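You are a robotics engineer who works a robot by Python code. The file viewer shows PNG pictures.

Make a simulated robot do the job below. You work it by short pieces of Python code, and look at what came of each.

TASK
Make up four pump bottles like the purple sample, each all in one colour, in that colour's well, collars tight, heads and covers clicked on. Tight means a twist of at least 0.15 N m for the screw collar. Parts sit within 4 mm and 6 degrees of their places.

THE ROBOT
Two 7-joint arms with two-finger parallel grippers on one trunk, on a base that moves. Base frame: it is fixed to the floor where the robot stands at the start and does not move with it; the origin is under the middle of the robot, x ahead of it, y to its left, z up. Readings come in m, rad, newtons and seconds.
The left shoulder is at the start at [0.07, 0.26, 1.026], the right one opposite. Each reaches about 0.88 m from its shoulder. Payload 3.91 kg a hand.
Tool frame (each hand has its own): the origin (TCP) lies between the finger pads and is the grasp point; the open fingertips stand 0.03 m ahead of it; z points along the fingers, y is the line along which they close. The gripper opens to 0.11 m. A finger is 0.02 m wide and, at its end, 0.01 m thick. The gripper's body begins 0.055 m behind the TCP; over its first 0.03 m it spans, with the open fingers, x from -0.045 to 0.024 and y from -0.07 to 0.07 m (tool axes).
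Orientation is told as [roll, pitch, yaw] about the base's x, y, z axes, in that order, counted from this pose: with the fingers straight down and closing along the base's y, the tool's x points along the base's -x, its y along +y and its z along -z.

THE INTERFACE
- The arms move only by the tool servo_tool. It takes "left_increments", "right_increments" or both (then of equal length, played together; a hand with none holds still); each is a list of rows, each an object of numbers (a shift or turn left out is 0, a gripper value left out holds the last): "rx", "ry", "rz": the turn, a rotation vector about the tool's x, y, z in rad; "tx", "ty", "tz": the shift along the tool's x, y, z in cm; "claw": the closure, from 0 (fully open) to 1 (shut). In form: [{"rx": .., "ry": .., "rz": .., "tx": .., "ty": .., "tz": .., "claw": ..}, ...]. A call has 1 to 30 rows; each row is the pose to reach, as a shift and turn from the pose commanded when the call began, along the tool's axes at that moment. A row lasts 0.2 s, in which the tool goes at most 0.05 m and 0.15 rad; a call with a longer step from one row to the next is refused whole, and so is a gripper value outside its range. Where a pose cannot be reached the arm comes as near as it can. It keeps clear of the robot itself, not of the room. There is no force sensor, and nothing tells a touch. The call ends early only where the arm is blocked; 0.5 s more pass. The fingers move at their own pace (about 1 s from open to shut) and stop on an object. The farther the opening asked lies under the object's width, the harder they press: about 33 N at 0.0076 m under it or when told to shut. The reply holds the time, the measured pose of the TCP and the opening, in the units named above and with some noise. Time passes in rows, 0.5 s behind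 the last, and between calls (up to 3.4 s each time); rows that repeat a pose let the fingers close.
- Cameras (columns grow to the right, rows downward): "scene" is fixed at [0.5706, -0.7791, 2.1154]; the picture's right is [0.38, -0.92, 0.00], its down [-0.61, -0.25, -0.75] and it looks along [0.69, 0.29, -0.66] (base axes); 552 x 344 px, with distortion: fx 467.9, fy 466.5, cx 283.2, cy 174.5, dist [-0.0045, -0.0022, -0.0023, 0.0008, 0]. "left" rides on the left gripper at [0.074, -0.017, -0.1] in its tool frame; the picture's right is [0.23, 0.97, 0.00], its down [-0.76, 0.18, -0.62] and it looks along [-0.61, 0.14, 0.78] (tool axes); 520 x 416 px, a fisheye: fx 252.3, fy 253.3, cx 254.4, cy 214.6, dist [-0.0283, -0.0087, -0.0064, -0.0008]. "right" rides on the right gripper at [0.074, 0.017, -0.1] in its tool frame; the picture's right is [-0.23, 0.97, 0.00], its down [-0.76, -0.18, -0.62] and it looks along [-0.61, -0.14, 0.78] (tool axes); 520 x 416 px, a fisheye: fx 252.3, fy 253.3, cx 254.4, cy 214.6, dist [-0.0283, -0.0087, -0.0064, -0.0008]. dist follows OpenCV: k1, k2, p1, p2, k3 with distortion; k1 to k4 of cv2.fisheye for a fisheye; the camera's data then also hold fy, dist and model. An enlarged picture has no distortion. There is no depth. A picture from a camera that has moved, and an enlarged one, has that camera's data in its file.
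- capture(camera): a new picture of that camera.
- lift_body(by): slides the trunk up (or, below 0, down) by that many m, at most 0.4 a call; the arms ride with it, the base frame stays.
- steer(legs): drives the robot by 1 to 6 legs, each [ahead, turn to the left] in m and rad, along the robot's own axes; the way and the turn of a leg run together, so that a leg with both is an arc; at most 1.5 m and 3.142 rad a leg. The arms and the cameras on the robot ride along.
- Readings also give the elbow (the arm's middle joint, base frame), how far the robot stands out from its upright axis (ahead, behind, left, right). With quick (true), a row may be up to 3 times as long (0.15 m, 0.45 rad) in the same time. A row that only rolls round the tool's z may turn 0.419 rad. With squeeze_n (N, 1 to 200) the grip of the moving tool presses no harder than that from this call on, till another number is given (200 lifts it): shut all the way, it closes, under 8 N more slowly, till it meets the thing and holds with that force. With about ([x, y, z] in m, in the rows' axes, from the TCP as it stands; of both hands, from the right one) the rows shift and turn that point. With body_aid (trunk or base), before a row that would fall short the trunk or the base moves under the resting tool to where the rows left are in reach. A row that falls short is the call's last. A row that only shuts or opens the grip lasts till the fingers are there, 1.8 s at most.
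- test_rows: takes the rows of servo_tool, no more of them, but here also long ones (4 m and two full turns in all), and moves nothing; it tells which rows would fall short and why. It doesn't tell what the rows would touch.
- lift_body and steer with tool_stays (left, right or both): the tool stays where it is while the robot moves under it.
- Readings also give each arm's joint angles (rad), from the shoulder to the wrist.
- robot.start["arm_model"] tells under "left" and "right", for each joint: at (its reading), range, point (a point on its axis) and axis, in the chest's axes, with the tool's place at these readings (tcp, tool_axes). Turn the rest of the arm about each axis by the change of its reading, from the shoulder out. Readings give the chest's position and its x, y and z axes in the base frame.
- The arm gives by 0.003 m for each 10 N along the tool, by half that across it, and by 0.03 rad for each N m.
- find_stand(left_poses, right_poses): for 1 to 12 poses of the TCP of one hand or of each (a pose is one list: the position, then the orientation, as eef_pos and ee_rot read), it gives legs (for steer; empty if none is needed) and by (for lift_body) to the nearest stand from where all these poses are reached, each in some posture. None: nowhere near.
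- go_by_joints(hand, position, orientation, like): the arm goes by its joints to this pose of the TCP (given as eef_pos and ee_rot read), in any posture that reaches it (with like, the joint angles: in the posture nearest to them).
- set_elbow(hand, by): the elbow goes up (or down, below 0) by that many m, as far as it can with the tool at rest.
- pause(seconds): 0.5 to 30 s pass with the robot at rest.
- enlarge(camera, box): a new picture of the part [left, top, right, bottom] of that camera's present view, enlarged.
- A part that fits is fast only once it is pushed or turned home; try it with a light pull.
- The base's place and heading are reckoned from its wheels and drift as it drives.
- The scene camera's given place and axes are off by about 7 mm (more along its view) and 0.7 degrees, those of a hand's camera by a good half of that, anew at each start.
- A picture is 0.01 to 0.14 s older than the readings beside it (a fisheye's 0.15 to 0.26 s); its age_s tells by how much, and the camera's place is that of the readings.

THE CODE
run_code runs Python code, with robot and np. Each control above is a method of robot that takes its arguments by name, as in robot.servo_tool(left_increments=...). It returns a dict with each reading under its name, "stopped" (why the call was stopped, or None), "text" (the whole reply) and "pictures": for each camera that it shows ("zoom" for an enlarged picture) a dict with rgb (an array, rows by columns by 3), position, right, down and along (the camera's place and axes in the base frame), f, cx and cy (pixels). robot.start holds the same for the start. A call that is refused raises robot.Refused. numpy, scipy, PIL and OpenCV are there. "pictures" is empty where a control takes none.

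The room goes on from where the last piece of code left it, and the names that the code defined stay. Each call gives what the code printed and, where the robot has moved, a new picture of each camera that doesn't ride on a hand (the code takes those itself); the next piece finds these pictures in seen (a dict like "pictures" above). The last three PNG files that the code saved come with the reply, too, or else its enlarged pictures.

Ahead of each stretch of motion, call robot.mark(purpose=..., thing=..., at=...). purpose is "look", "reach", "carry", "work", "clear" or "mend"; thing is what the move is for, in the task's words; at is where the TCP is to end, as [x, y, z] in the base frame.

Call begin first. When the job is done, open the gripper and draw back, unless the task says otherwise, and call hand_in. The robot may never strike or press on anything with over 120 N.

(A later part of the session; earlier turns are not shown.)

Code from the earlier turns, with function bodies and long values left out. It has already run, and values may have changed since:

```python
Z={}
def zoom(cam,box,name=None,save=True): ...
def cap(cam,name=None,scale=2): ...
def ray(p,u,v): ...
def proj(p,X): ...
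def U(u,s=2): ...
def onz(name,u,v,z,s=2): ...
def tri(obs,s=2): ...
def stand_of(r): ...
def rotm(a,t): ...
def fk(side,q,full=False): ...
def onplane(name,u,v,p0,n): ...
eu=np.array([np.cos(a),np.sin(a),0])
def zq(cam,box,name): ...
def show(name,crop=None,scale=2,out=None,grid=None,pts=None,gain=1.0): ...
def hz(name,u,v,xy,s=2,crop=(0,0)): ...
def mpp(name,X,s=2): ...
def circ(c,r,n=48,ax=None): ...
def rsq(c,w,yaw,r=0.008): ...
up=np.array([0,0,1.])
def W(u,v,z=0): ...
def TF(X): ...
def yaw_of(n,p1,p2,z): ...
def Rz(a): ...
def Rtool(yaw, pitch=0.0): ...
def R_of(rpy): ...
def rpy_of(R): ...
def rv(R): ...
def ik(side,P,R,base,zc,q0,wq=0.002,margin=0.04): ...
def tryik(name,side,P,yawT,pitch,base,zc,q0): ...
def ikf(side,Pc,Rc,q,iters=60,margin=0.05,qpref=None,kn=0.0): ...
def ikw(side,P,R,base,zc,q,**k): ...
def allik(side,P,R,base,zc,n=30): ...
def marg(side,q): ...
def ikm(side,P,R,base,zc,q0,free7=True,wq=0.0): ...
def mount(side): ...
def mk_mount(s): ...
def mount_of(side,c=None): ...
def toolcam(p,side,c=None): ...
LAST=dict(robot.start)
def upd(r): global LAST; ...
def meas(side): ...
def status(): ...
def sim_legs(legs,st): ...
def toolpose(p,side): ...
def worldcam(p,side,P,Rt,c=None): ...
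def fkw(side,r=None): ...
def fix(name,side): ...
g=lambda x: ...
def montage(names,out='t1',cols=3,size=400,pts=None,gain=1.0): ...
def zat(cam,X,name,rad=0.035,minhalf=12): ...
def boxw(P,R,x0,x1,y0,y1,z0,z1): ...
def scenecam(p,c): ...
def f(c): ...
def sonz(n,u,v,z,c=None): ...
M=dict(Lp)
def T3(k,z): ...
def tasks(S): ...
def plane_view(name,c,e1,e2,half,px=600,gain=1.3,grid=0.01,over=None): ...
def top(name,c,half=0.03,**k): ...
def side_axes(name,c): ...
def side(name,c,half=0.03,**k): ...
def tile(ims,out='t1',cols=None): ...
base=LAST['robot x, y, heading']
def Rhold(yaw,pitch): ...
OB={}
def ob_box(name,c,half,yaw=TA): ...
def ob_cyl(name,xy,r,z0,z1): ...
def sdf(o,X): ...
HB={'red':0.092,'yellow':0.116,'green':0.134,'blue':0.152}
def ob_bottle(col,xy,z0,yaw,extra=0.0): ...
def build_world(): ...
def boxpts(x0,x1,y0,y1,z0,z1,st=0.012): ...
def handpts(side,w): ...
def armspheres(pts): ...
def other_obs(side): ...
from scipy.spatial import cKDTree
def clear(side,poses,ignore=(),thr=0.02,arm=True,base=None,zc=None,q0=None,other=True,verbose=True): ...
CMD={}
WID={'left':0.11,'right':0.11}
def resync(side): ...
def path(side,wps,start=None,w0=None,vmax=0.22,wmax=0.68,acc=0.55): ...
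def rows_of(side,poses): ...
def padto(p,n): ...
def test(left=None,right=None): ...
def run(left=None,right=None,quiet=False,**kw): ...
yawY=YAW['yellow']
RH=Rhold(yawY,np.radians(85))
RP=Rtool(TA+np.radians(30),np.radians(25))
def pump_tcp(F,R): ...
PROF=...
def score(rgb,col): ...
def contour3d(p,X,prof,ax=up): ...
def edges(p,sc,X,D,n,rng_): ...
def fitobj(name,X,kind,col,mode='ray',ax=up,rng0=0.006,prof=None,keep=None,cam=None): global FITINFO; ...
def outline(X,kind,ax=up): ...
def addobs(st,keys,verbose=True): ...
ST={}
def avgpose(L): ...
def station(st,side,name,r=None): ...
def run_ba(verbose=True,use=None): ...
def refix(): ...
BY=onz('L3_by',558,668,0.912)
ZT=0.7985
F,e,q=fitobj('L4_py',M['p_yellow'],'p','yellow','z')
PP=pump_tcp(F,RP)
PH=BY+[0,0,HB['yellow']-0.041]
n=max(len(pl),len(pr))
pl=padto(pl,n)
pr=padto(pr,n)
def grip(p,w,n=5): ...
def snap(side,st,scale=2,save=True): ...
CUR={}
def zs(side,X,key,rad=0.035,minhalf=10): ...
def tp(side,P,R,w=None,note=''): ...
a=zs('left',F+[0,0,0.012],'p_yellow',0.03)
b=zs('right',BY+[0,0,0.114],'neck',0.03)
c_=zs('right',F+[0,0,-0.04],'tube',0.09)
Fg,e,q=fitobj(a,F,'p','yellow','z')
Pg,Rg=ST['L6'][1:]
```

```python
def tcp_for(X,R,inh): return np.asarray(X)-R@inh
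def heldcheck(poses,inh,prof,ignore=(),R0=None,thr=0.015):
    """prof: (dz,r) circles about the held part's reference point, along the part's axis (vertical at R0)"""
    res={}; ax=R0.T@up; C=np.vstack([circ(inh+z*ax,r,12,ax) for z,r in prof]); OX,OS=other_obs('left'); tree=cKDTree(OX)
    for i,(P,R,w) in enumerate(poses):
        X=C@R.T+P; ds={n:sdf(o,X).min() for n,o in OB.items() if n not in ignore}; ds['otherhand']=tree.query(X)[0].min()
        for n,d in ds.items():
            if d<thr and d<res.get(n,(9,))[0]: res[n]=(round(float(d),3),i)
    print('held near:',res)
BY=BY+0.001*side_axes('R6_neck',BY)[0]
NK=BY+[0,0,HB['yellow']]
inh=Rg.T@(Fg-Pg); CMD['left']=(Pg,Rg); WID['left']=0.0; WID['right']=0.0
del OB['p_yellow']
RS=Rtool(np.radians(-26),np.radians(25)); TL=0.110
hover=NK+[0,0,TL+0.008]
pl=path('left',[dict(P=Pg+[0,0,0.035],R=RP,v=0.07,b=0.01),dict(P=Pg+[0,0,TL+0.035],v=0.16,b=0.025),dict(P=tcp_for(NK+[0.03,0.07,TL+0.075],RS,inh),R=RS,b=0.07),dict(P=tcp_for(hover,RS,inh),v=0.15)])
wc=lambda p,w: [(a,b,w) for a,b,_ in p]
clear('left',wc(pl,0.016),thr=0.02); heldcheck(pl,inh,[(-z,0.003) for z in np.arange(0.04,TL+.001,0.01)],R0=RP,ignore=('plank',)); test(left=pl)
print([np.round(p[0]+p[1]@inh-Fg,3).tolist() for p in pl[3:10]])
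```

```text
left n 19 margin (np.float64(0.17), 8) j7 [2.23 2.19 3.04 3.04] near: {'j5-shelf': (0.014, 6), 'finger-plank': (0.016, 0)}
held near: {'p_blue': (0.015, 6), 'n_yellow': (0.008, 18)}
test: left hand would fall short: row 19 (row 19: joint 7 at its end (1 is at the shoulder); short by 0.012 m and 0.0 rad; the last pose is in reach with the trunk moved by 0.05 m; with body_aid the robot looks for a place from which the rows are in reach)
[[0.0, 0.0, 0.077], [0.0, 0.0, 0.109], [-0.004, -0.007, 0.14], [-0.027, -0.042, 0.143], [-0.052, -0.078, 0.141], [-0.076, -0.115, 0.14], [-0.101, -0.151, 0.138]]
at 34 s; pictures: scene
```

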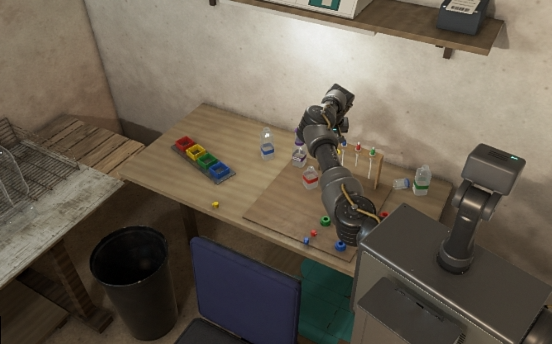

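```python
RS=Rtool(np.radians(-48),np.radians(25))
def pump_path(Pg,inh,TL,NK,RS,gap=0.008):
    hover=NK+[0,0,TL+gap]
    return path('left',[dict(P=Pg+[0,0,0.035],R=RP,v=0.07,b=0.01),dict(P=Pg+[0,0,TL+0.02],v=0.16,b=0.016),dict(P=Pg+[0,0,TL+0.02]-0.07*eu,b=0.04),
        dict(P=tcp_for(hover+[0.005,0.02,0.03],RS,inh),R=RS,b=0.05),dict(P=tcp_for(hover,RS,inh),v=0.12)])
pl=pump_path(Pg,inh,TL,NK,RS)
clear('left',wc(pl,0.016),thr=0.02); heldcheck(pl,inh,[(-z,0.003) for z in np.arange(0.04,TL+.001,0.01)],R0=RP,ignore=('plank',)); 
print([np.round(p[0]+p[1]@inh-Fg,3).tolist() for p in pl[3:10]])
def ok(left=None,right=None):
    n=max(len(p) for p in (left,right) if p); st=int(np.ceil(n/30)); a={}
    for s,p in (('left',left),('right',right)):
        if p: p=padto(p,n); a[s+'_increments']=rows_of(s,p[::-1][::st][::-1])
    t=robot.test_rows(**a)['text']
    if 'every row is in reach' not in t: raise RuntimeError(t)
ok(left=pl)
robot.mark(purpose='carry',thing='the yellow pump into the yellow bottle',at=[float(x) for x in tcp_for(NK+[0,0,0.002],RS,inh)])
run(left=pl)
snap('left','L7'); snap('right','R7',save=False)
a=zs('left',NK,'neck',0.03); b=zs('right',NK+[0,0,0.008],'neck',0.03)
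P7,R7=ST['L7'][1:]; Fh=P7+R7@inh; print(Fh-NK)
ov=[circ(NK,0.0125),circ(NK,0.0095),circ(Fh-[0,0,TL],0.003)]
tile([top(a,NK,0.025,grid=0.005,over=ov),side(b,NK+[0,0,0.005],0.025,grid=0.005,over=ov)],'t1')
```

```text
left n 19 margin (np.float64(0.11), 8) j7 [2.23 2.19 2.48 2.48] near: {'finger-plank': (0.016, 0), 'j5-shelf': (0.019, 4)}
held near: {'n_yellow': (0.008, 18)}
[[0.0, 0.0, 0.075], [0.0, 0.0, 0.106], [-0.016, 0.002, 0.13], [-0.058, 0.001, 0.13], [-0.086, -0.03, 0.126], [-0.104, -0.069, 0.123], [-0.122, -0.109, 0.119]]
left t 38.5 P [ 1.7476 -0.7812  1.0633] err mm [ 1.8  0.7 -2.2] fk [ 0.8  2.1 -1.5] rot mrad [3. 0. 1.] w 0.0148 q [ 2.    0.9  -1.96  2.28 -1.1  -0.17  2.47] zc 1.2538
[0.0019 0.0015 0.1162]
at 38 s; pictures: scene, L7_all.png, t1.png
```

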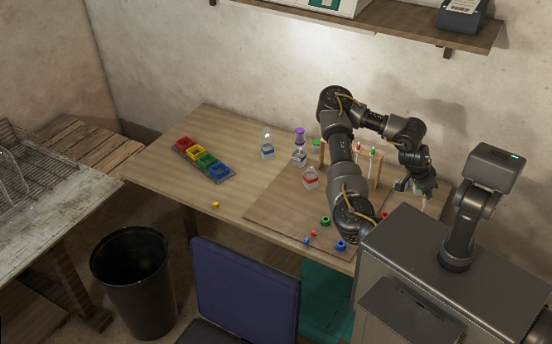

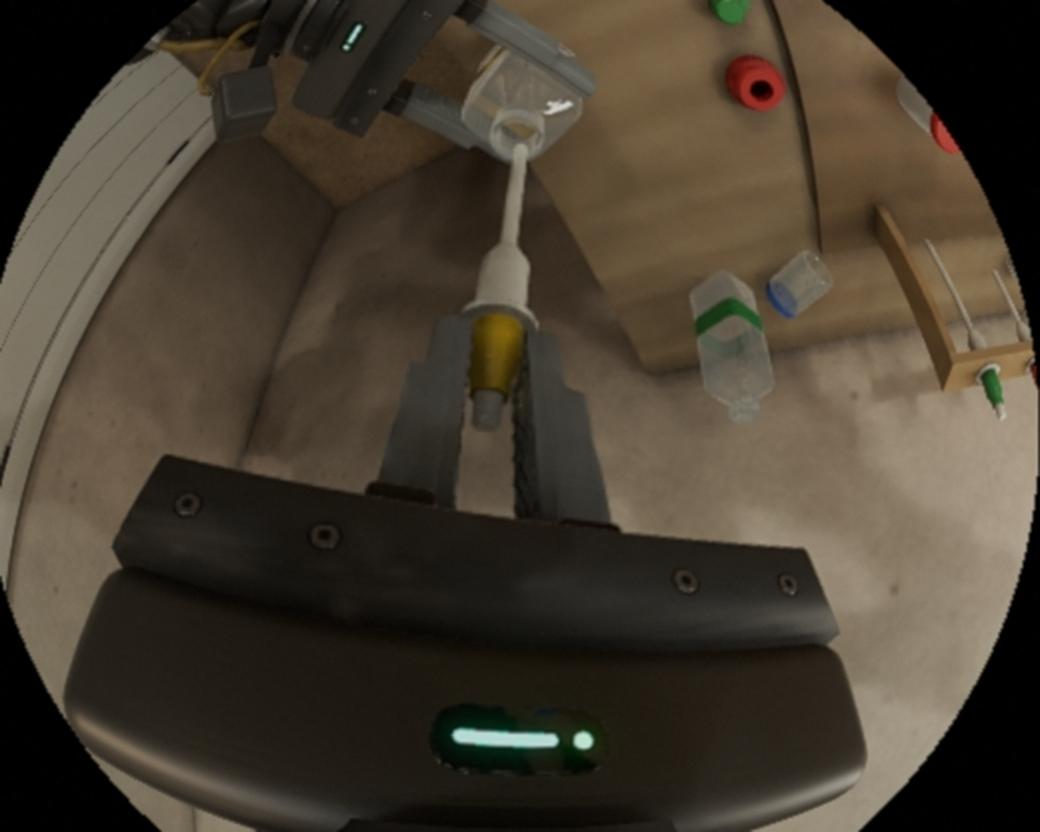

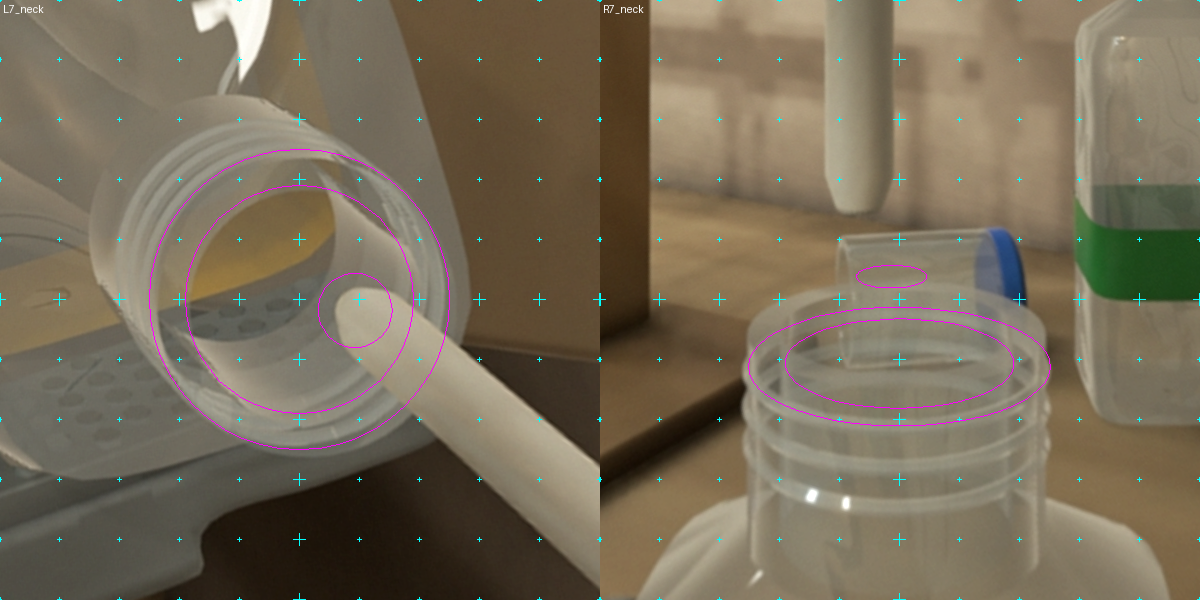

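```python
a=zs('left',Fh+[0,0,0.0],'inh',0.045)
F2,e,q=fitobj(a,Fh,'p','yellow','z'); print(F2-Fh,e,q,FITINFO['scale'])
zq('right',[200,0,300,60],'R7_up'); fix('R7_up','right'); Z['R7_up']=worldcam(Z['R7_up'],'right',*ST['R7'][1:])
zq('right',[150,0,350,120],'R7_up2'); fix('R7_up2','right'); Z['R7_up2']=worldcam(Z['R7_up2'],'right',*ST['R7'][1:])
print(ST['R6'][1],ST['R7'][1],rv(ST['R7'][2]@ST['R6'][2].T), Z['L7_all']['tool'][0],meas('left')[0],fkw('left')[0])
ov=outline(Fh,'p')+[circ(Fh,0.0125),circ(Fh-[0,0,0.026],0.008),circ(Fh-[0,0,TL],0.003)]
tile([side(a,Fh,0.04,grid=0.005,over=ov),side('R7_up2',NK+[0,0,0.05],0.07,grid=0.01,over=ov)],'t1')
```

```text
[-0.0002  0.0001  0.    ] 0.09 0.49 0.9542377708821975
[ 1.7442 -0.7929  0.8705] [ 1.7445 -0.7926  0.8708] [-0.0001  0.0005 -0.0011] [ 1.7489 -0.7803  1.0638] [ 1.7476 -0.7812  1.0633] [ 1.7466 -0.7798  1.064 ]
at 38 s; pictures: t1.png
```

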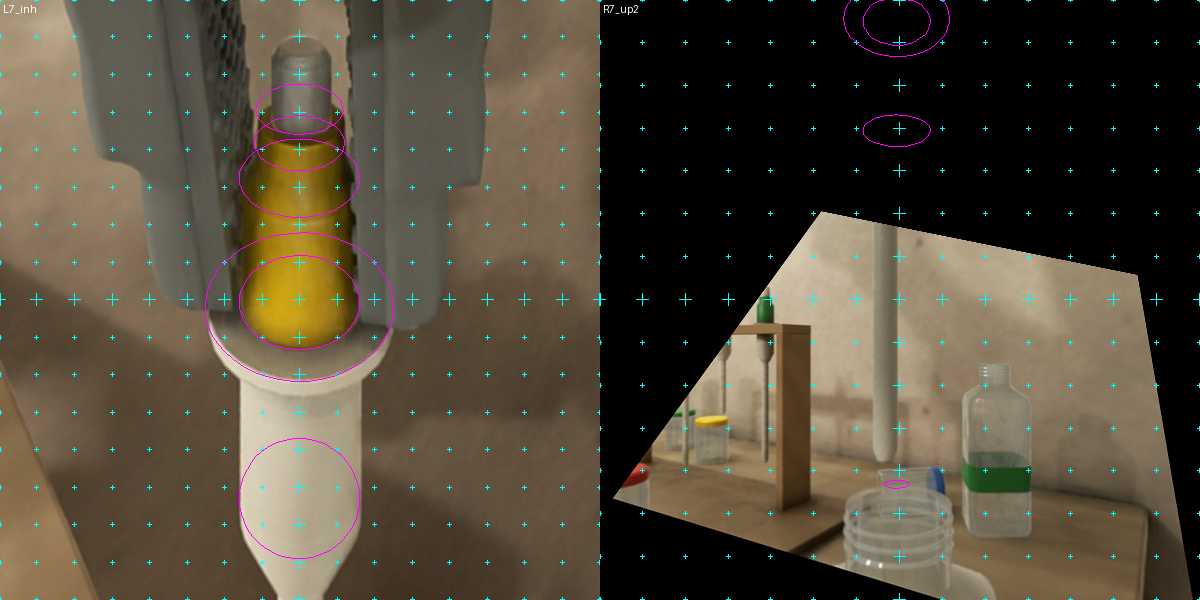

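```python
o=Z['L7_neck']['position']; app=NK+[0.0003,-0.0005,0]; zN=Fh[2]-0.1205
NKL=o+(app-o)*(zN-o[2])/(app[2]-o[2]); rdir,fdir=side_axes('R7_neck',NK)
print(NKL,NKL-NK,'lateral seen by holder -3.2, predicted',1000*(Fh-NKL)@rdir)
CMD['left']=(P7,R7)
pl=path('left',[dict(P=tcp_for(NKL+[0,0,0.112],R7,inh),b=0.004),dict(P=tcp_for(NKL+[0,0,0.045],R7,inh),b=0.0),dict(P=tcp_for(NKL+[0,0,0.012],R7,inh),v=0.05)],vmax=0.12)
clear('left',wc(pl,0.016),thr=0.02); ok(left=pl)
run(left=pl)
snap('left','L8',save=False); snap('right','R8')
b=zs('right',NK+[0,0,0.012],'neck',0.04); a=zs('left',NKL+[0,0,0.01],'neck',0.035)
tile([side(b,NK+[0,0,0.012],0.03,grid=0.005),side(a,NKL+[0,0,0.01],0.03,grid=0.005,over=[circ(NKL,0.0125),circ(NKL-[0,0,0.012],0.0125)])],'t1')
```

```text
[ 1.7555 -0.7924  0.9082] [ 0.0021 -0.0022 -0.0043] lateral seen by holder -3.2, predicted -3.5172569508577385
left n 8 margin (np.float64(0.25), 0) j7 [2.46 2.3  2.46 2.3 ] near: {'finger-n_yellow': (0.011, 7)}
left t 40.6 P [ 1.7469 -0.7862  0.9549] err mm [-1.  -2.1 -0.3] fk [-2.8 -2.1  1. ] rot mrad [-2.  2.  1.] w 0.0148 q [ 1.75  0.87 -2.05  2.2  -0.92 -0.42  2.33] zc 1.248
at 41 s; pictures: scene, R8_all.png, t1.png
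```

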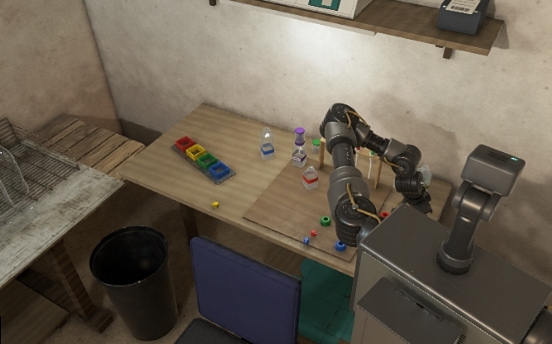

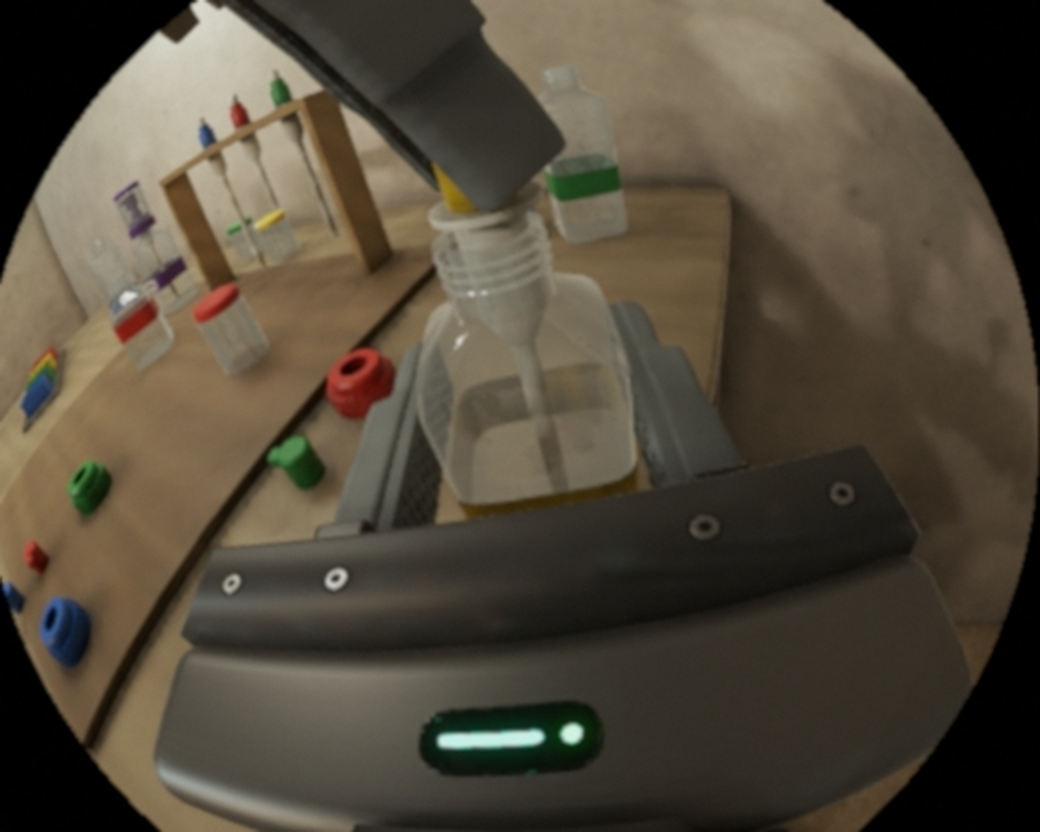

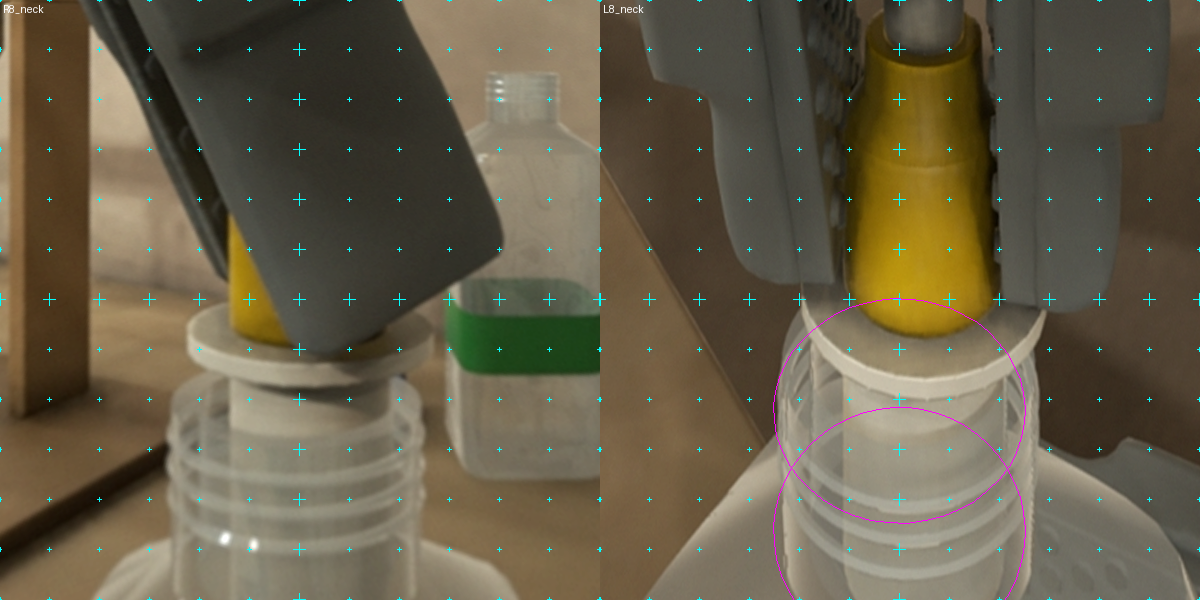

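```python
def settle(t=0.5): upd(robot.pause(seconds=t))
def look(tag,sides=('left','right'),wait=True):
    if wait: settle()
    for s in sides: snap(s,s[0].upper()+str(tag),save=False)
look(9)
print(ST['L9'][1]-CMD['left'][0],ST['L8'][1]-CMD['left'][0])
b=zs('right',NK+[0,0,0.012],'neck',0.04); a=zs('left',NKL+[0,0,0.01],'neck',0.035)
P9,R9=ST['L9'][1:]; Fh=P9+R9@inh; NK=NK+[0,0,0.0015]; print(Fh-NK)
ov=[circ(NK,0.0125),circ(Fh,0.0125)]
tile([side(b,NK+[0,0,0.01],0.03,grid=0.005,over=ov),side(a,NK+[0,0,0.01],0.03,grid=0.005,over=ov)],'t1')
```

```text
[-0.0011 -0.002   0.0005] [-0.0012 -0.002   0.0004]
[ 0.001  -0.0042  0.0067]
at 41 s; pictures: scene, t1.png
```

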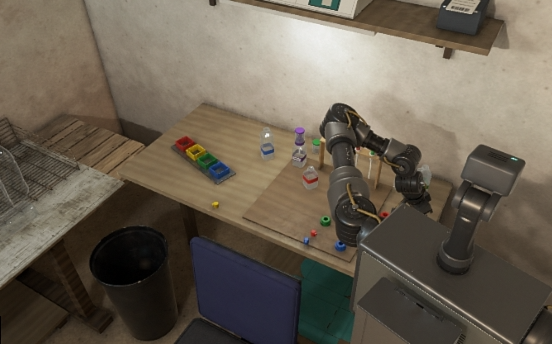

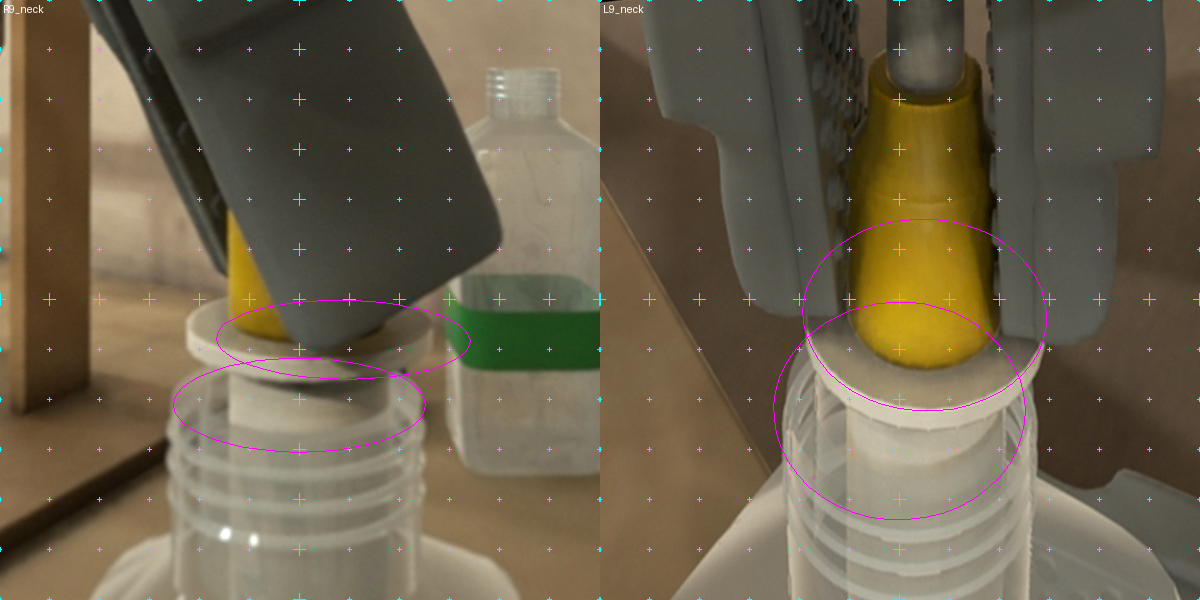

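```python
def xy_from(nameA,offA,nameB,offB,X):
    A=np.array([side_axes(nameA,X)[0][:2],side_axes(nameB,X)[0][:2]]); return np.r_[np.linalg.solve(A,[offA,offB]),0]
off=xy_from('R9_neck',0.0014,'L9_neck',0.0014,NK); print(off)
NKL=Fh-off; NKL[2]=Fh[2]-0.0070; print('neck in left frame',NKL,NKL-NK)
CMD['left']=(P9,R9); CMD['right']=ST['R9'][1:]
Pr,Rr=CMD['right']; inb=Rr.T@(NK-Pr); print('neck in holder',inb)
for yw in (35,45,55):
    for dx in ((0,0),(0.008,0.006)):
        Rn=Rhold(np.radians(yw),np.radians(85)); Pn=tcp_for(NK+[dx[0],dx[1],0],Rn,inb)
        q,m,_=ikm('right',Pn,Rn,base,1.248,np.array(LAST['right_joint angles'])); tp('right',Pn,Rn,note=f'{yw} {dx} {m:.2f} {np.round(q,2)}')
```

```text
[-0.0003 -0.0016  0.    ]
neck in left frame [ 1.7547 -0.7928  0.9137] [ 0.0013 -0.0026 -0.0003]
neck in holder [0.0442 0.0001 0.0059]
35 (0, 0) 0.29 [ 0.66 -0.11 -1.57  1.19  0.38 -0.17 -2.43] every row is in reach
35 (0.008, 0.006) 0.26 [ 0.67 -0.14 -1.57  1.14  0.38 -0.15 -2.42] every row is in reach
45 (0, 0) 0.32 [ 0.73 -0.08 -1.55  1.16  0.21 -0.01 -2.37] every row is in reach
45 (0.008, 0.006) 0.29 [ 0.73 -0.11 -1.55  1.11  0.21  0.01 -2.36] every row is in reach
55 (0, 0) 0.32 [ 0.79 -0.08 -1.55  1.08  0.07  0.19 -2.32] every row is in reach
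55 (0.008, 0.006) 0.29 [ 0.8  -0.11 -1.55  1.03  0.07  0.21 -2.31] every row is in reach
at 41 s; pictures: scene
```

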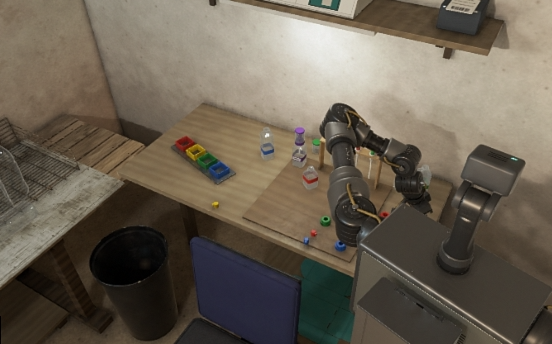

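```python
def pair_clear(pl,pr,wl=None,wr=None):
    n=max(len(pl),len(pr)); best=(9,0)
    for i,(a,b) in enumerate(zip(padto(pl,n),padto(pr,n))):
        A=np.vstack(list(handpts('left',wl or a[2]).values()))@a[1].T+a[0]; B=np.vstack(list(handpts('right',wr or b[2]).values()))@b[1].T+b[0]
        best=min(best,(round(float(cKDTree(B).query(A)[0].min()),3),i))
    print('hands nearest',best); return best[0]
def hold(side,n,w=None): return [CMD[side]+(WID[side] if w is None else w,)]*n
def mark(purpose,thing,at): robot.mark(purpose=purpose,thing=thing,at=[round(float(x),4) for x in at])
seat=tcp_for(NKL+[0,0,0.0027],R9,inh)
pl=path('left',[dict(P=seat,v=0.02)]); pl=pl+[(seat,R9,0.0)]+[(seat,R9,0.034)]
mark('carry','the yellow pump into the yellow bottle',seat)
run(left=pl)
YH=np.radians(47); RH=Rhold(YH,np.radians(85))
NK2=NK+[0.006,0.004,0]; Pn=tcp_for(NK2,Rz(YH-yawY)@Rr,inb); RH2=Rz(YH-yawY)@Rr
pr=hold('right',3)+path('right',[dict(P=Pr+[0,0,0.003],b=0.002,v=0.03),dict(P=Pn+[0,0,0.003],R=RH2,b=0.002),dict(P=Pn,v=0.02)],wmax=0.55)
RC=Rtool(np.radians(-43)); CY=M['c_yellow'].copy(); CY[2]=ZT+0.0218
hov=CY+[0,0,-0.0218+0.032+0.05]
pl=path('left',[dict(P=seat+[0,0,0.03]-0.02*R9[:,2],b=0.025,v=0.12),dict(P=hov+[0,0.02,0.125],R=RC,w=0.06,b=0.06),dict(P=hov,v=0.13)],vmax=0.15)
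ob_bottle('yellow',NK2,ZT,YH); ob_cyl('n_yellow',NK,0.008,ZT+0.1,NK[2]+0.037)
print(len(pl),len(pr)); pair_clear(pl,pr,wr=0.05); clear('left',pl,other=False); clear('right',wc(pr,0.05),other=False,ignore=('b_yellow',)); ok(pl,pr)
fin=[(hov-[0,0,0.05],RC,0.06)]; pair_clear(fin,[pr[-1]],wr=0.05)
```

```text
left t 42.3 P [ 1.7485 -0.7844  0.9524] err mm [1.4 0.1 1. ] fk [-1.   0.6 -0.3] rot mrad [-10.  -3.  -0.] w 0.0335 q [ 1.74  0.88 -2.05  2.2  -0.9  -0.43  2.31] zc 1.248
11 10
hands nearest (0.038, 0)
left n 11 margin (np.float64(0.08), 6) j7 [2.34 2.34 2.74 2.65] near: {'finger-n_yellow': (0.008, 0)}
right n 10 margin (np.float64(0.15), 0) j7 [-2.56 -2.56 -2.35 -2.35] near: {}
hands nearest (0.025, 0)
at 42 s; pictures: scene
```

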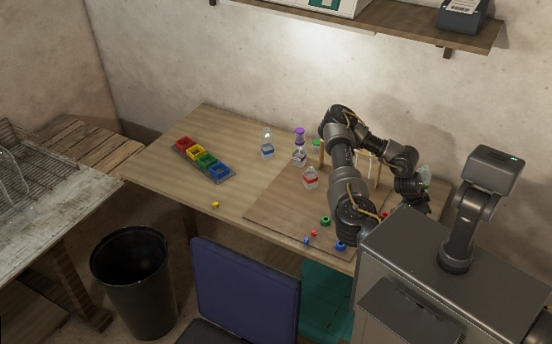

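```python
mark('reach','the yellow collar',hov-[0,0,0.05])
run(left=pl,right=pr)
look(10)
NK=ST['R10'][1]+ST['R10'][2]@inb; print(NK,NK2)
a=zs('left',CY,'c_yellow',0.03); b=zs('right',NK+[0,0,0.012],'p_yellow',0.035)
X,e,q=fitobj(a,CY,'c','yellow','z'); print(X,X-CY,e,q,FITINFO['scale'])
Fr,e,q=fitobj(b,NK+[0,0,0.002],'p','yellow','ray'); print(Fr-NK,e,q,FITINFO['scale'])
show('L10_all',out='t2');show('R10_all',out='t3')
tile([top(a,X,0.03,grid=0.005,over=outline(X,'c')),side(b,NK+[0,0,0.012],0.03,grid=0.005,over=[circ(NK,0.0125)]+outline(Fr,'p'))],'t1')
```

```text
left t 44.9 P [ 1.6431 -0.7209  0.8796] err mm [ 0.2 -0.3 -0.9] fk [ 1.  -1.2 -1.7] rot mrad [ 1. -4. -4.] w 0.0597 q [ 1.65  0.74 -2.18  2.28 -1.09 -0.31  2.65] zc 1.2488
right t 44.9 P [ 1.7534 -0.7929  0.8714] err mm [0.8 0.3 0.9] fk [ 0.5 -1.5 -2.1] rot mrad [ 4. -2.  4.] w 0.0494 q [ 0.96 -0.16 -2.04  1.05  0.54 -0.06 -1.92] zc 1.2488
[ 1.7597 -0.7861  0.9139] [ 1.7594 -0.7862  0.914 ]
[ 1.642  -0.722   0.8203] [-0.0009 -0.0013  0.    ] 0.18 0.93 0.9788866934478051
[ 0.0014 -0.0006  0.0029] 0.07 0.56 0.9500087196130882
at 45 s; pictures: scene, t2.png, t3.png, t1.png
```

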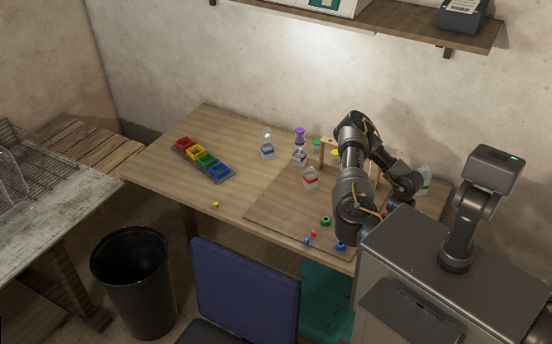

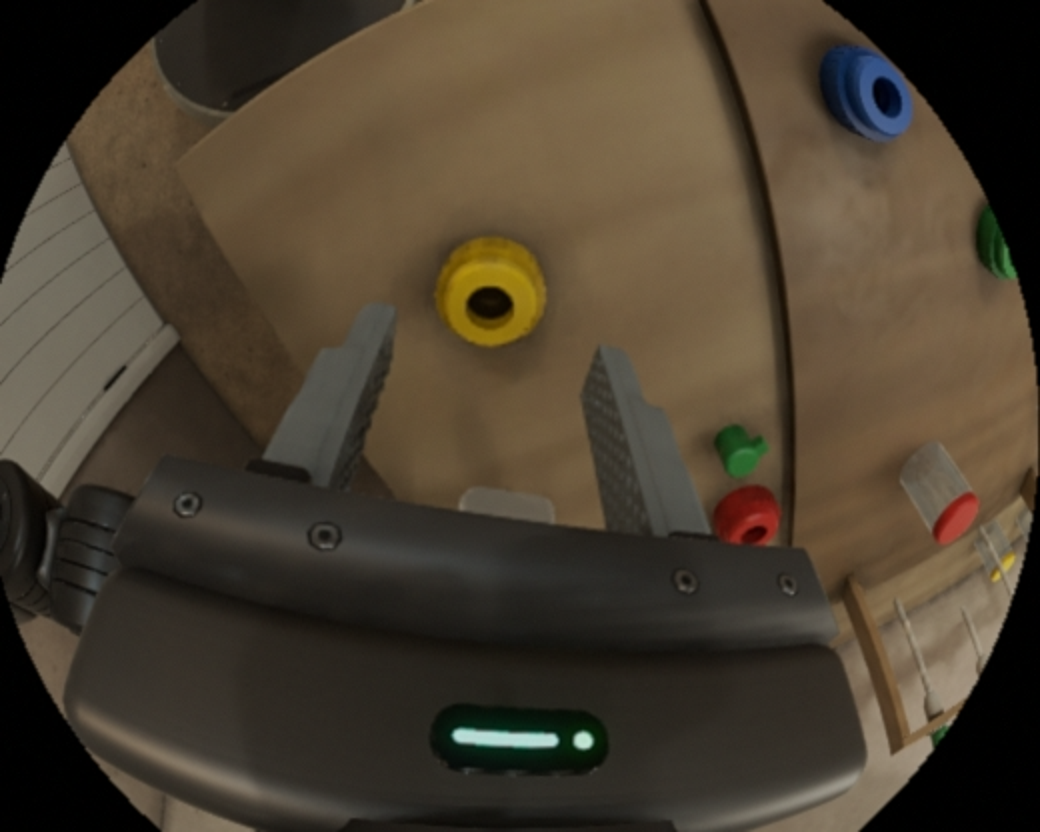

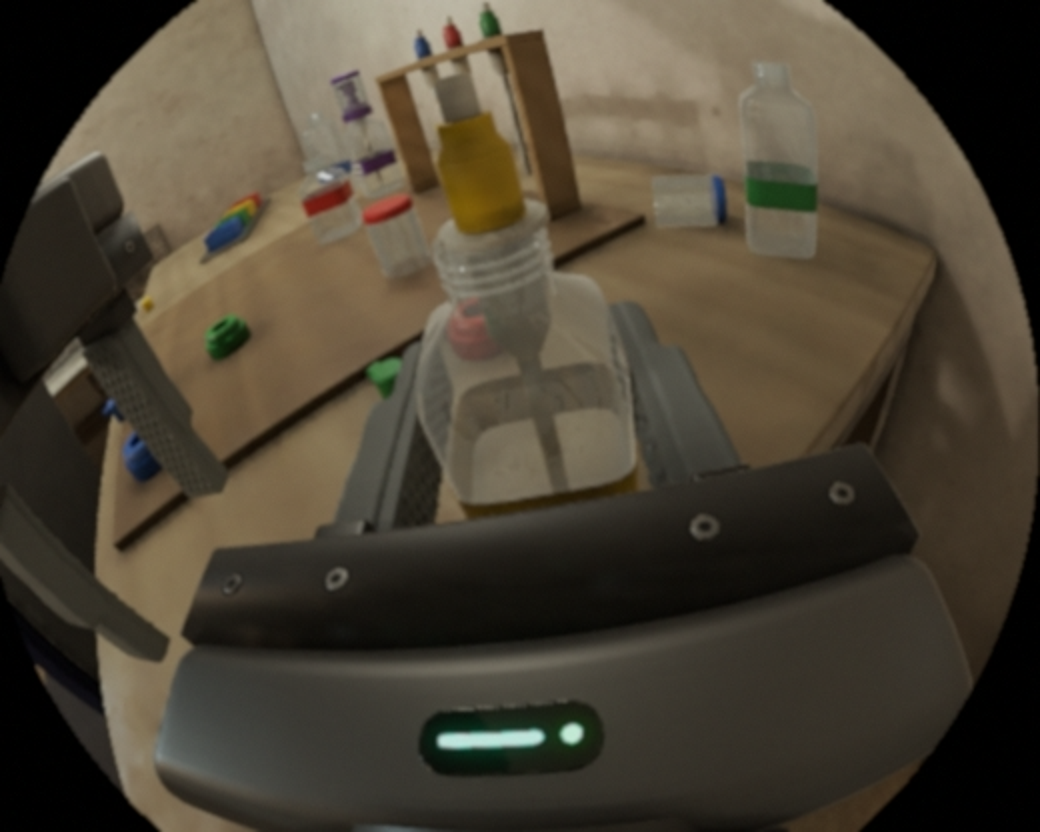

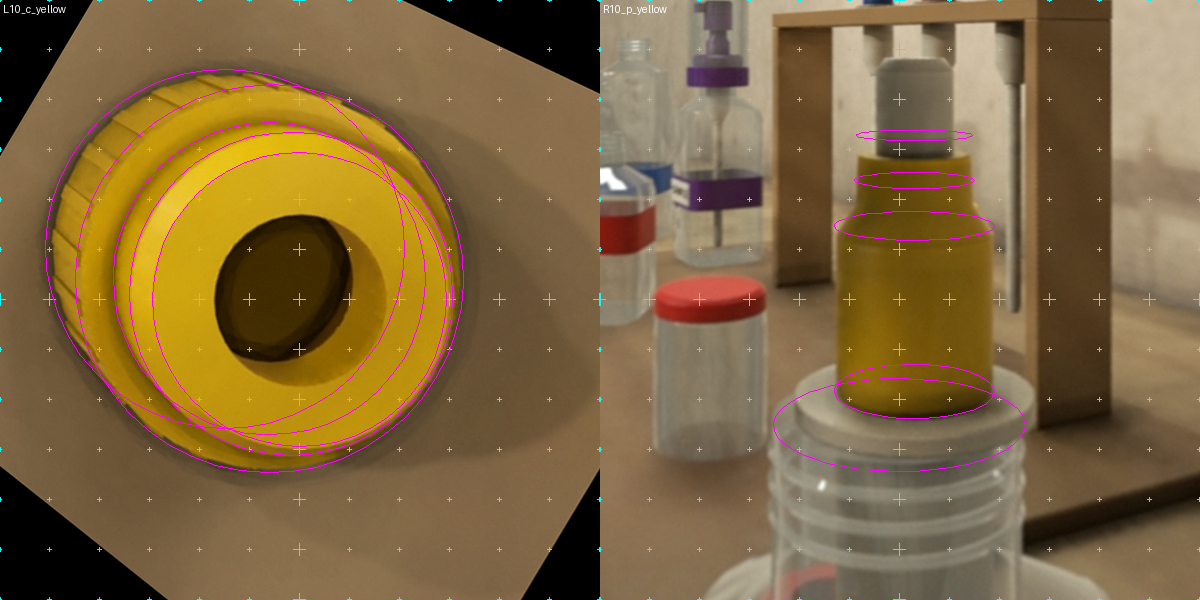

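```python
PROF['p']=[(0,0.008),(0.016,0.008),(0.020,0.006),(0.024,0.0059)]
PROF['c']=[(-0.0218,0.020),(-0.0082,0.020),(-0.0082,0.0163),(-0.002,0.0163),(0,0.0147)]
for k in ('c_blue','h_green','c_red','v_red'): zs('left',M[k],k,0.03)
for k in ('c_green','v_red','p_green','p_red','p_blue','s_purple'): zs('right',M[k],k,0.035)
OBS=[]
for st,ks in (('L3',['c_red','h_green','c_green','v_red','p_green','p_red','p_blue','p_yellow']),('R3',['c_red','c_yellow']),('L5',['p_yellow']),('L10',['c_yellow','c_blue','h_green','c_red','v_red']),('R10',['c_green','v_red','p_green','p_red','p_blue','s_purple'])): addobs(st,ks,False)
c,sp,X_=run_ba()
CY,e,q=fitobj('L10_c_yellow',CY,'c','yellow','z'); print(CY,e,q,FITINFO['scale'])
```

```text
cost 11.5 n 21
left [  0.6   3.2  -0.7 -11.9  -2.2   8.6] +- [0.6 0.7 0.5 3.4 3.7 2.8]
right [-0.5 -5.5 -0.7 -0.1 -1.  -0.3] +- [0.5 0.4 0.5 2.  3.1 1.9]
stations {'L10': [0.1, 0.2, 0.0, 0.0, -0.0, 0.1], 'L3': [0.1, -0.1, 0.2, 0.2, -0.1, -0.3], 'L5': [-0.3, 0.1, -0.3, 0.0, 0.0, 0.0], 'R10': [0.2, -0.1, 0.0, 0.0, 0.0, -0.1], 'R3': [-0.0, -0.0, -0.0, -0.0, 0.0, 0.0]}
big []
c_blue [ 1.6254 -0.5474  0.8277] [2.4 6.5 7.4] 1
c_green [ 1.72   -0.4622  0.8306] [0.8 2.1 1.5] 2
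c_red [ 1.8311 -0.6631  0.8205] [1.  0.8 1.1] 3
c_yellow [ 1.6425 -0.7221  0.8198] [0.8 0.7 1.4] 2
h_green [ 1.7729 -0.6582  0.8163] [7.6 1.2 6.5] 1
p_blue [ 2.0045 -0.4368  0.9702] [2.1 2.9 1.3] 2
p_green [ 1.9876 -0.557   0.9704] [1.7 1.7 1.1] 2
p_red [ 1.9962 -0.4969  0.9702] [1.9 2.2 1.2] 2
p_yellow [ 2.0116 -0.3787  0.9714] [2.5 1.9 2.3] 2
s_purple [ 2.0118 -0.2435  0.9893] [4.6 9.  2. ] 1
v_red [ 1.8655 -0.5297  0.8634] [0.9 1.2 1. ] 3
[ 1.6421 -0.7221  0.8203] 0.21 0.99 0.9969169909989146
at 45 s; pictures: 297_zoom.png, 299_zoom.png, 301_zoom.png
```

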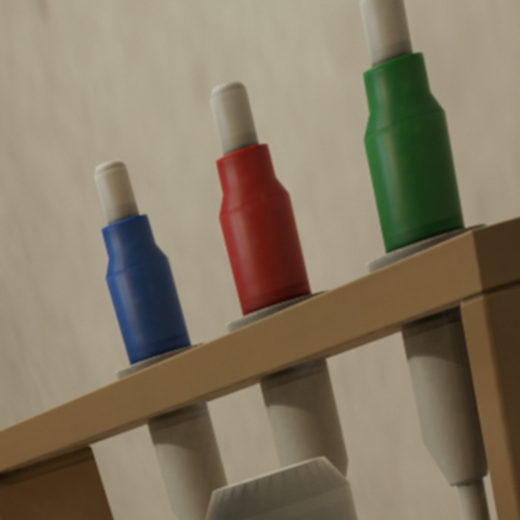

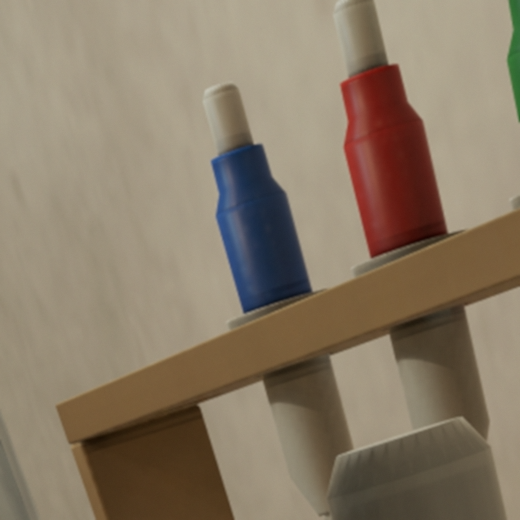

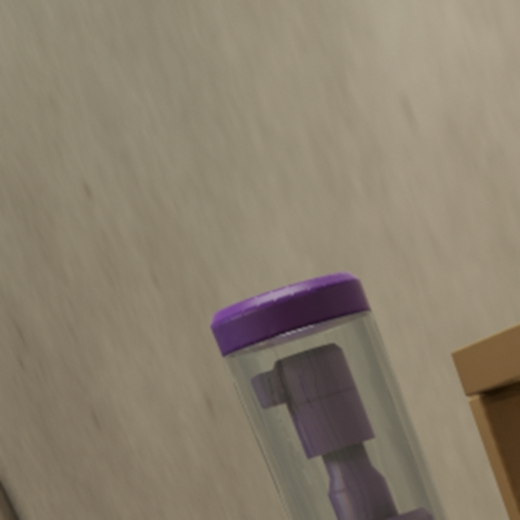

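```python
CAL=c; refix()
for k in X_:
    if k not in ('h_green','c_blue','s_purple','p_yellow'): M[k]=X_[k]
for k in ('p_blue','p_green','p_red'): M[k][2]=0.9700
CY,e,q=fitobj('L10_c_yellow',CY,'c','yellow','z'); print(CY,e,q)
CMD['left']=ST['L10'][1:]; CMD['right']=ST['R10'][1:]
def tipsat(Xtop,h,gap): return np.array(Xtop)+[0,0,-h+gap+0.03]
G=tipsat(CY,0.0218,0.003)
pl=path('left',[dict(P=G+[0,0,0.02],R=RC,b=0.01),dict(P=G,w=0.054,v=0.06)],vmax=0.12)
mark('reach','the yellow collar',G)
run(left=pl+[pl[-1]]+[(G,RC,0.0)],squeeze_n=18)
look(11,('left',))
a=zs('left',CY,'c_yellow',0.03)
X,e,q=fitobj(a,CY,'c','yellow','z'); P,R=ST['L11'][1:]; inh=R.T@(X-P); print(X,e,q,FITINFO['scale'],'inh',inh)
X2,e,q=fitobj(a,CY,'c','yellow','free'); print('free',R.T@(X2-P))
b=zs('right',CY,'c_yellow',0.03)
tile([top(a,X,0.03,grid=0.005,over=outline(X,'c')),side(a,X,0.03,grid=0.005)],'t1')
```

```text
[ 1.6423 -0.7222  0.8203] 0.21 0.98
left t 47.9 P [ 1.6435 -0.7216  0.8326] err mm [1.2 0.6 1.1] fk [ 0.5 -1.5  0.3] rot mrad [ 1. -2.  1.] w 0.0388 q [ 1.52  0.72 -2.19  2.17 -1.03 -0.39  2.57] zc 1.2488
[ 1.6427 -0.7214  0.8203] 0.21 0.93 0.988921345901999 inh [ 0.0014 -0.0001  0.0126]
free [0.0006 0.0001 0.0139]
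at 48 s; pictures: scene, t1.png
```

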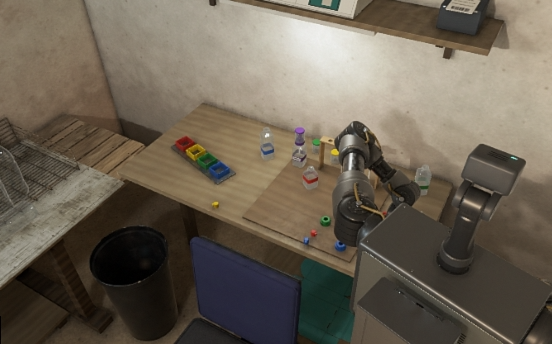

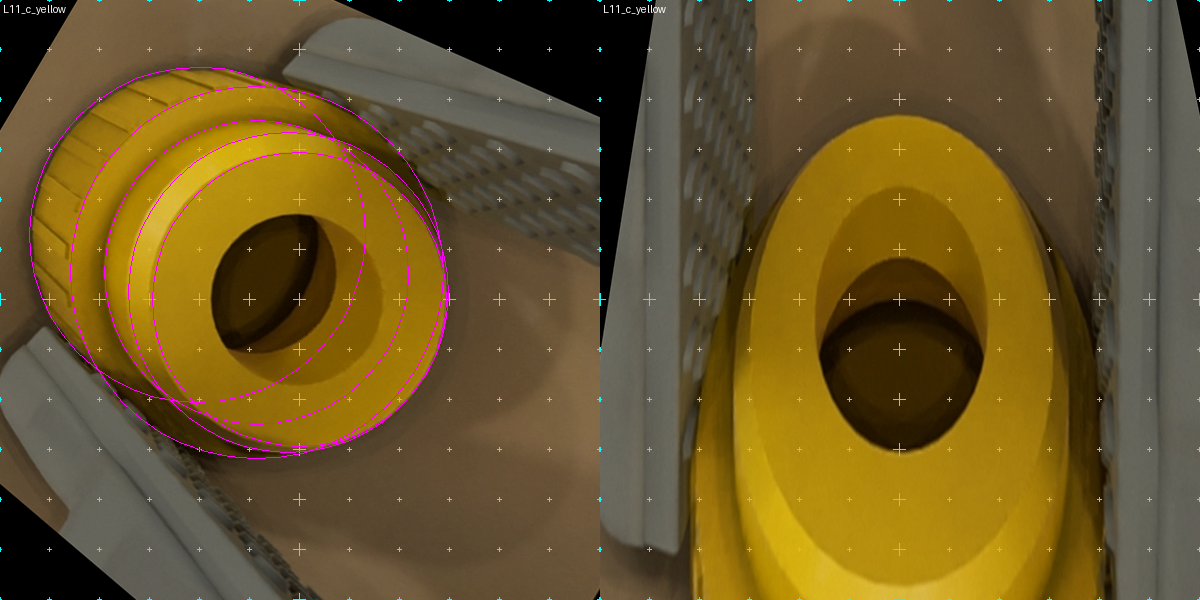

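```python
del OB['c_yellow']
inh=np.array([0.001,0.0,0.0132]); DLR=np.array([0.0013,-0.0026,-0.0003])
NKL=NK+DLR; CMD['left']=ST['L11'][1:]; Pg=CMD['left'][0]
RS=Rtool(np.radians(-27))
def collar_tcp(NKL,bottom,R): return tcp_for(NKL+[0,0,bottom+0.0218],R,inh)
hv=collar_tcp(NKL,0.028,RS)
pl=path('left',[dict(P=Pg+[0,0,0.03],R=RC,v=0.1,b=0.01),dict(P=[Pg[0]+0.005,Pg[1],hv[2]+0.035],R=Rtool(np.radians(-43)),b=0.07),dict(P=hv+[0,0,0.035],R=RS,b=0.022),dict(P=hv,v=0.07)],vmax=0.18)
clear('left',wc(pl,0.04)); heldcheck(pl,inh,[(-0.0218,0.02),(0,0.016)],R0=RC,ignore=('table',)); print([np.round(p[0]+p[1]@inh-NKL-[0,0,0.0218],3).tolist() for p in pl[-7:]]); ok(pl)
mark('carry','the yellow collar onto the yellow bottle',collar_tcp(NKL,-0.008,RS))
run(left=pl)
look(12)
a=zs('left',NKL,'neck',0.04); b=zs('right',NK+[0,0,0.02],'neck',0.04)
P,R=ST['L12'][1:]; Ch=P+R@inh; print(Ch-NKL)
tile([side(b,NK+[0,0,0.02],0.03,grid=0.005),top(a,NKL-[0,0,0.004],0.03,grid=0.005,over=[circ(NKL-[0,0,z],0.013) for z in (0.002,0.005,0.0085)]+outline(Ch,'c')[:1])],'t1')
```

```text
left n 12 margin (np.float64(0.12), 4) j7 [2.58 2.58 2.77 2.74] near: {'finger-n_yellow': (0.007, 11), 'finger-table': (0.016, 0)}
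held near: {'n_yellow': (0.004, 10)}
[[-0.102, 0.06, 0.044], [-0.077, 0.046, 0.06], [-0.049, 0.029, 0.063], [-0.021, 0.012, 0.063], [-0.002, 0.001, 0.052], [0.0, 0.0, 0.038], [0.0, 0.0, 0.028]]
left t 51.2 P [ 1.7609 -0.7879  0.9747] err mm [-1.   1.2 -1.9] fk [-1.4  1.2 -2.9] rot mrad [3. 6. 3.] w 0.0388 q [ 1.84  0.62 -2.06  1.89 -1.19  0.12  2.72] zc 1.2504
[-0.0002  0.0013  0.0479]
at 52 s; pictures: scene, t1.png
```

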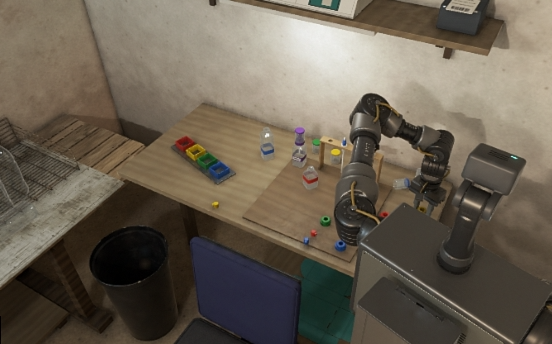

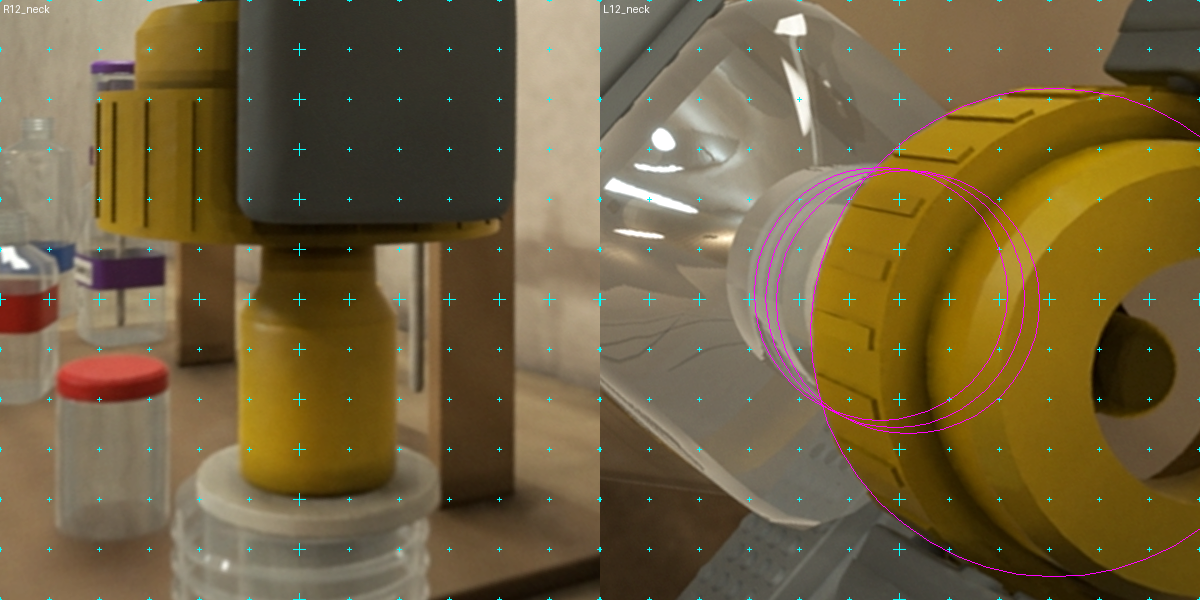

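```python
NKL=Ch-[0.0007,0.0009,0.0218+0.0277]; print(NKL-NK)
CMD['left']=(P,R)
t1=collar_tcp(NKL,0.02,RS); t2=collar_tcp(NKL,-0.0095,RS)
pl=path('left',[dict(P=t1,R=RS,b=0.003,v=0.03),dict(P=t2,v=0.025)])
run(left=pl)
look(13)
def rcheck(extra=0.005,out='t1',half=0.03,more=[]):
    b=zs('right',NK+[0,0,extra],'neck',half*1.35); tile([side(b,NK+[0,0,extra],half,grid=0.005)]+more,out)
P,R=ST['L13'][1:]; print('dev',P-CMD['left'][0],rv(R@CMD['left'][1].T),'bottom',(P+R@inh-NKL)-[0,0,0.0218],'holder',ST['R13'][1]-ST['R12'][1])
a=zs('left',P+R@inh,'c',0.03)
rcheck(more=[top(a,P+R@inh,0.03,grid=0.005,over=outline(P+R@inh,'c'))])
print(LAST['text'][-420:])
```

```text
[ 0.0004 -0.0022 -0.0019]
left t 53.5 P [ 1.7604 -0.7896  0.9412] err mm [-0.6 -0.8  3.7] fk [ 0.3 -0.9  5. ] rot mrad [ 2. -8.  3.] w 0.0387 q [ 1.77  0.62 -2.07  1.87 -1.16  0.04  2.71] zc 1.2508
dev [ 0.     -0.0005  0.0044] [-0.0014 -0.0072  0.0036] bottom [ 0.0001 -0.0005 -0.0051] holder [-0.0003 -0.0003 -0.0002]
 [-0.023, 1.487, -2.338]
right_width: 0.0494
right_joint angles: [0.955, -0.161, -2.044, 1.044, 0.539, -0.052, -1.922]
right_elbow: [1.4653, -1.1447, 1.0259]
trunk travel left (down, up): [-0.761, 0.179]
robot x, y, heading: [1.1922, -0.848, -0.389]
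stands out: [0.55, 0.284, 0.535, 0.325]
chest position: [1.193, -0.8483, 1.2506]
chest axes: [[0.9243, -0.3816, 0.0007], [0.3816, 0.9243, 0.0001], [-0.0007, 0.0002, 1.0]]
at 54 s; pictures: scene, t1.png
```

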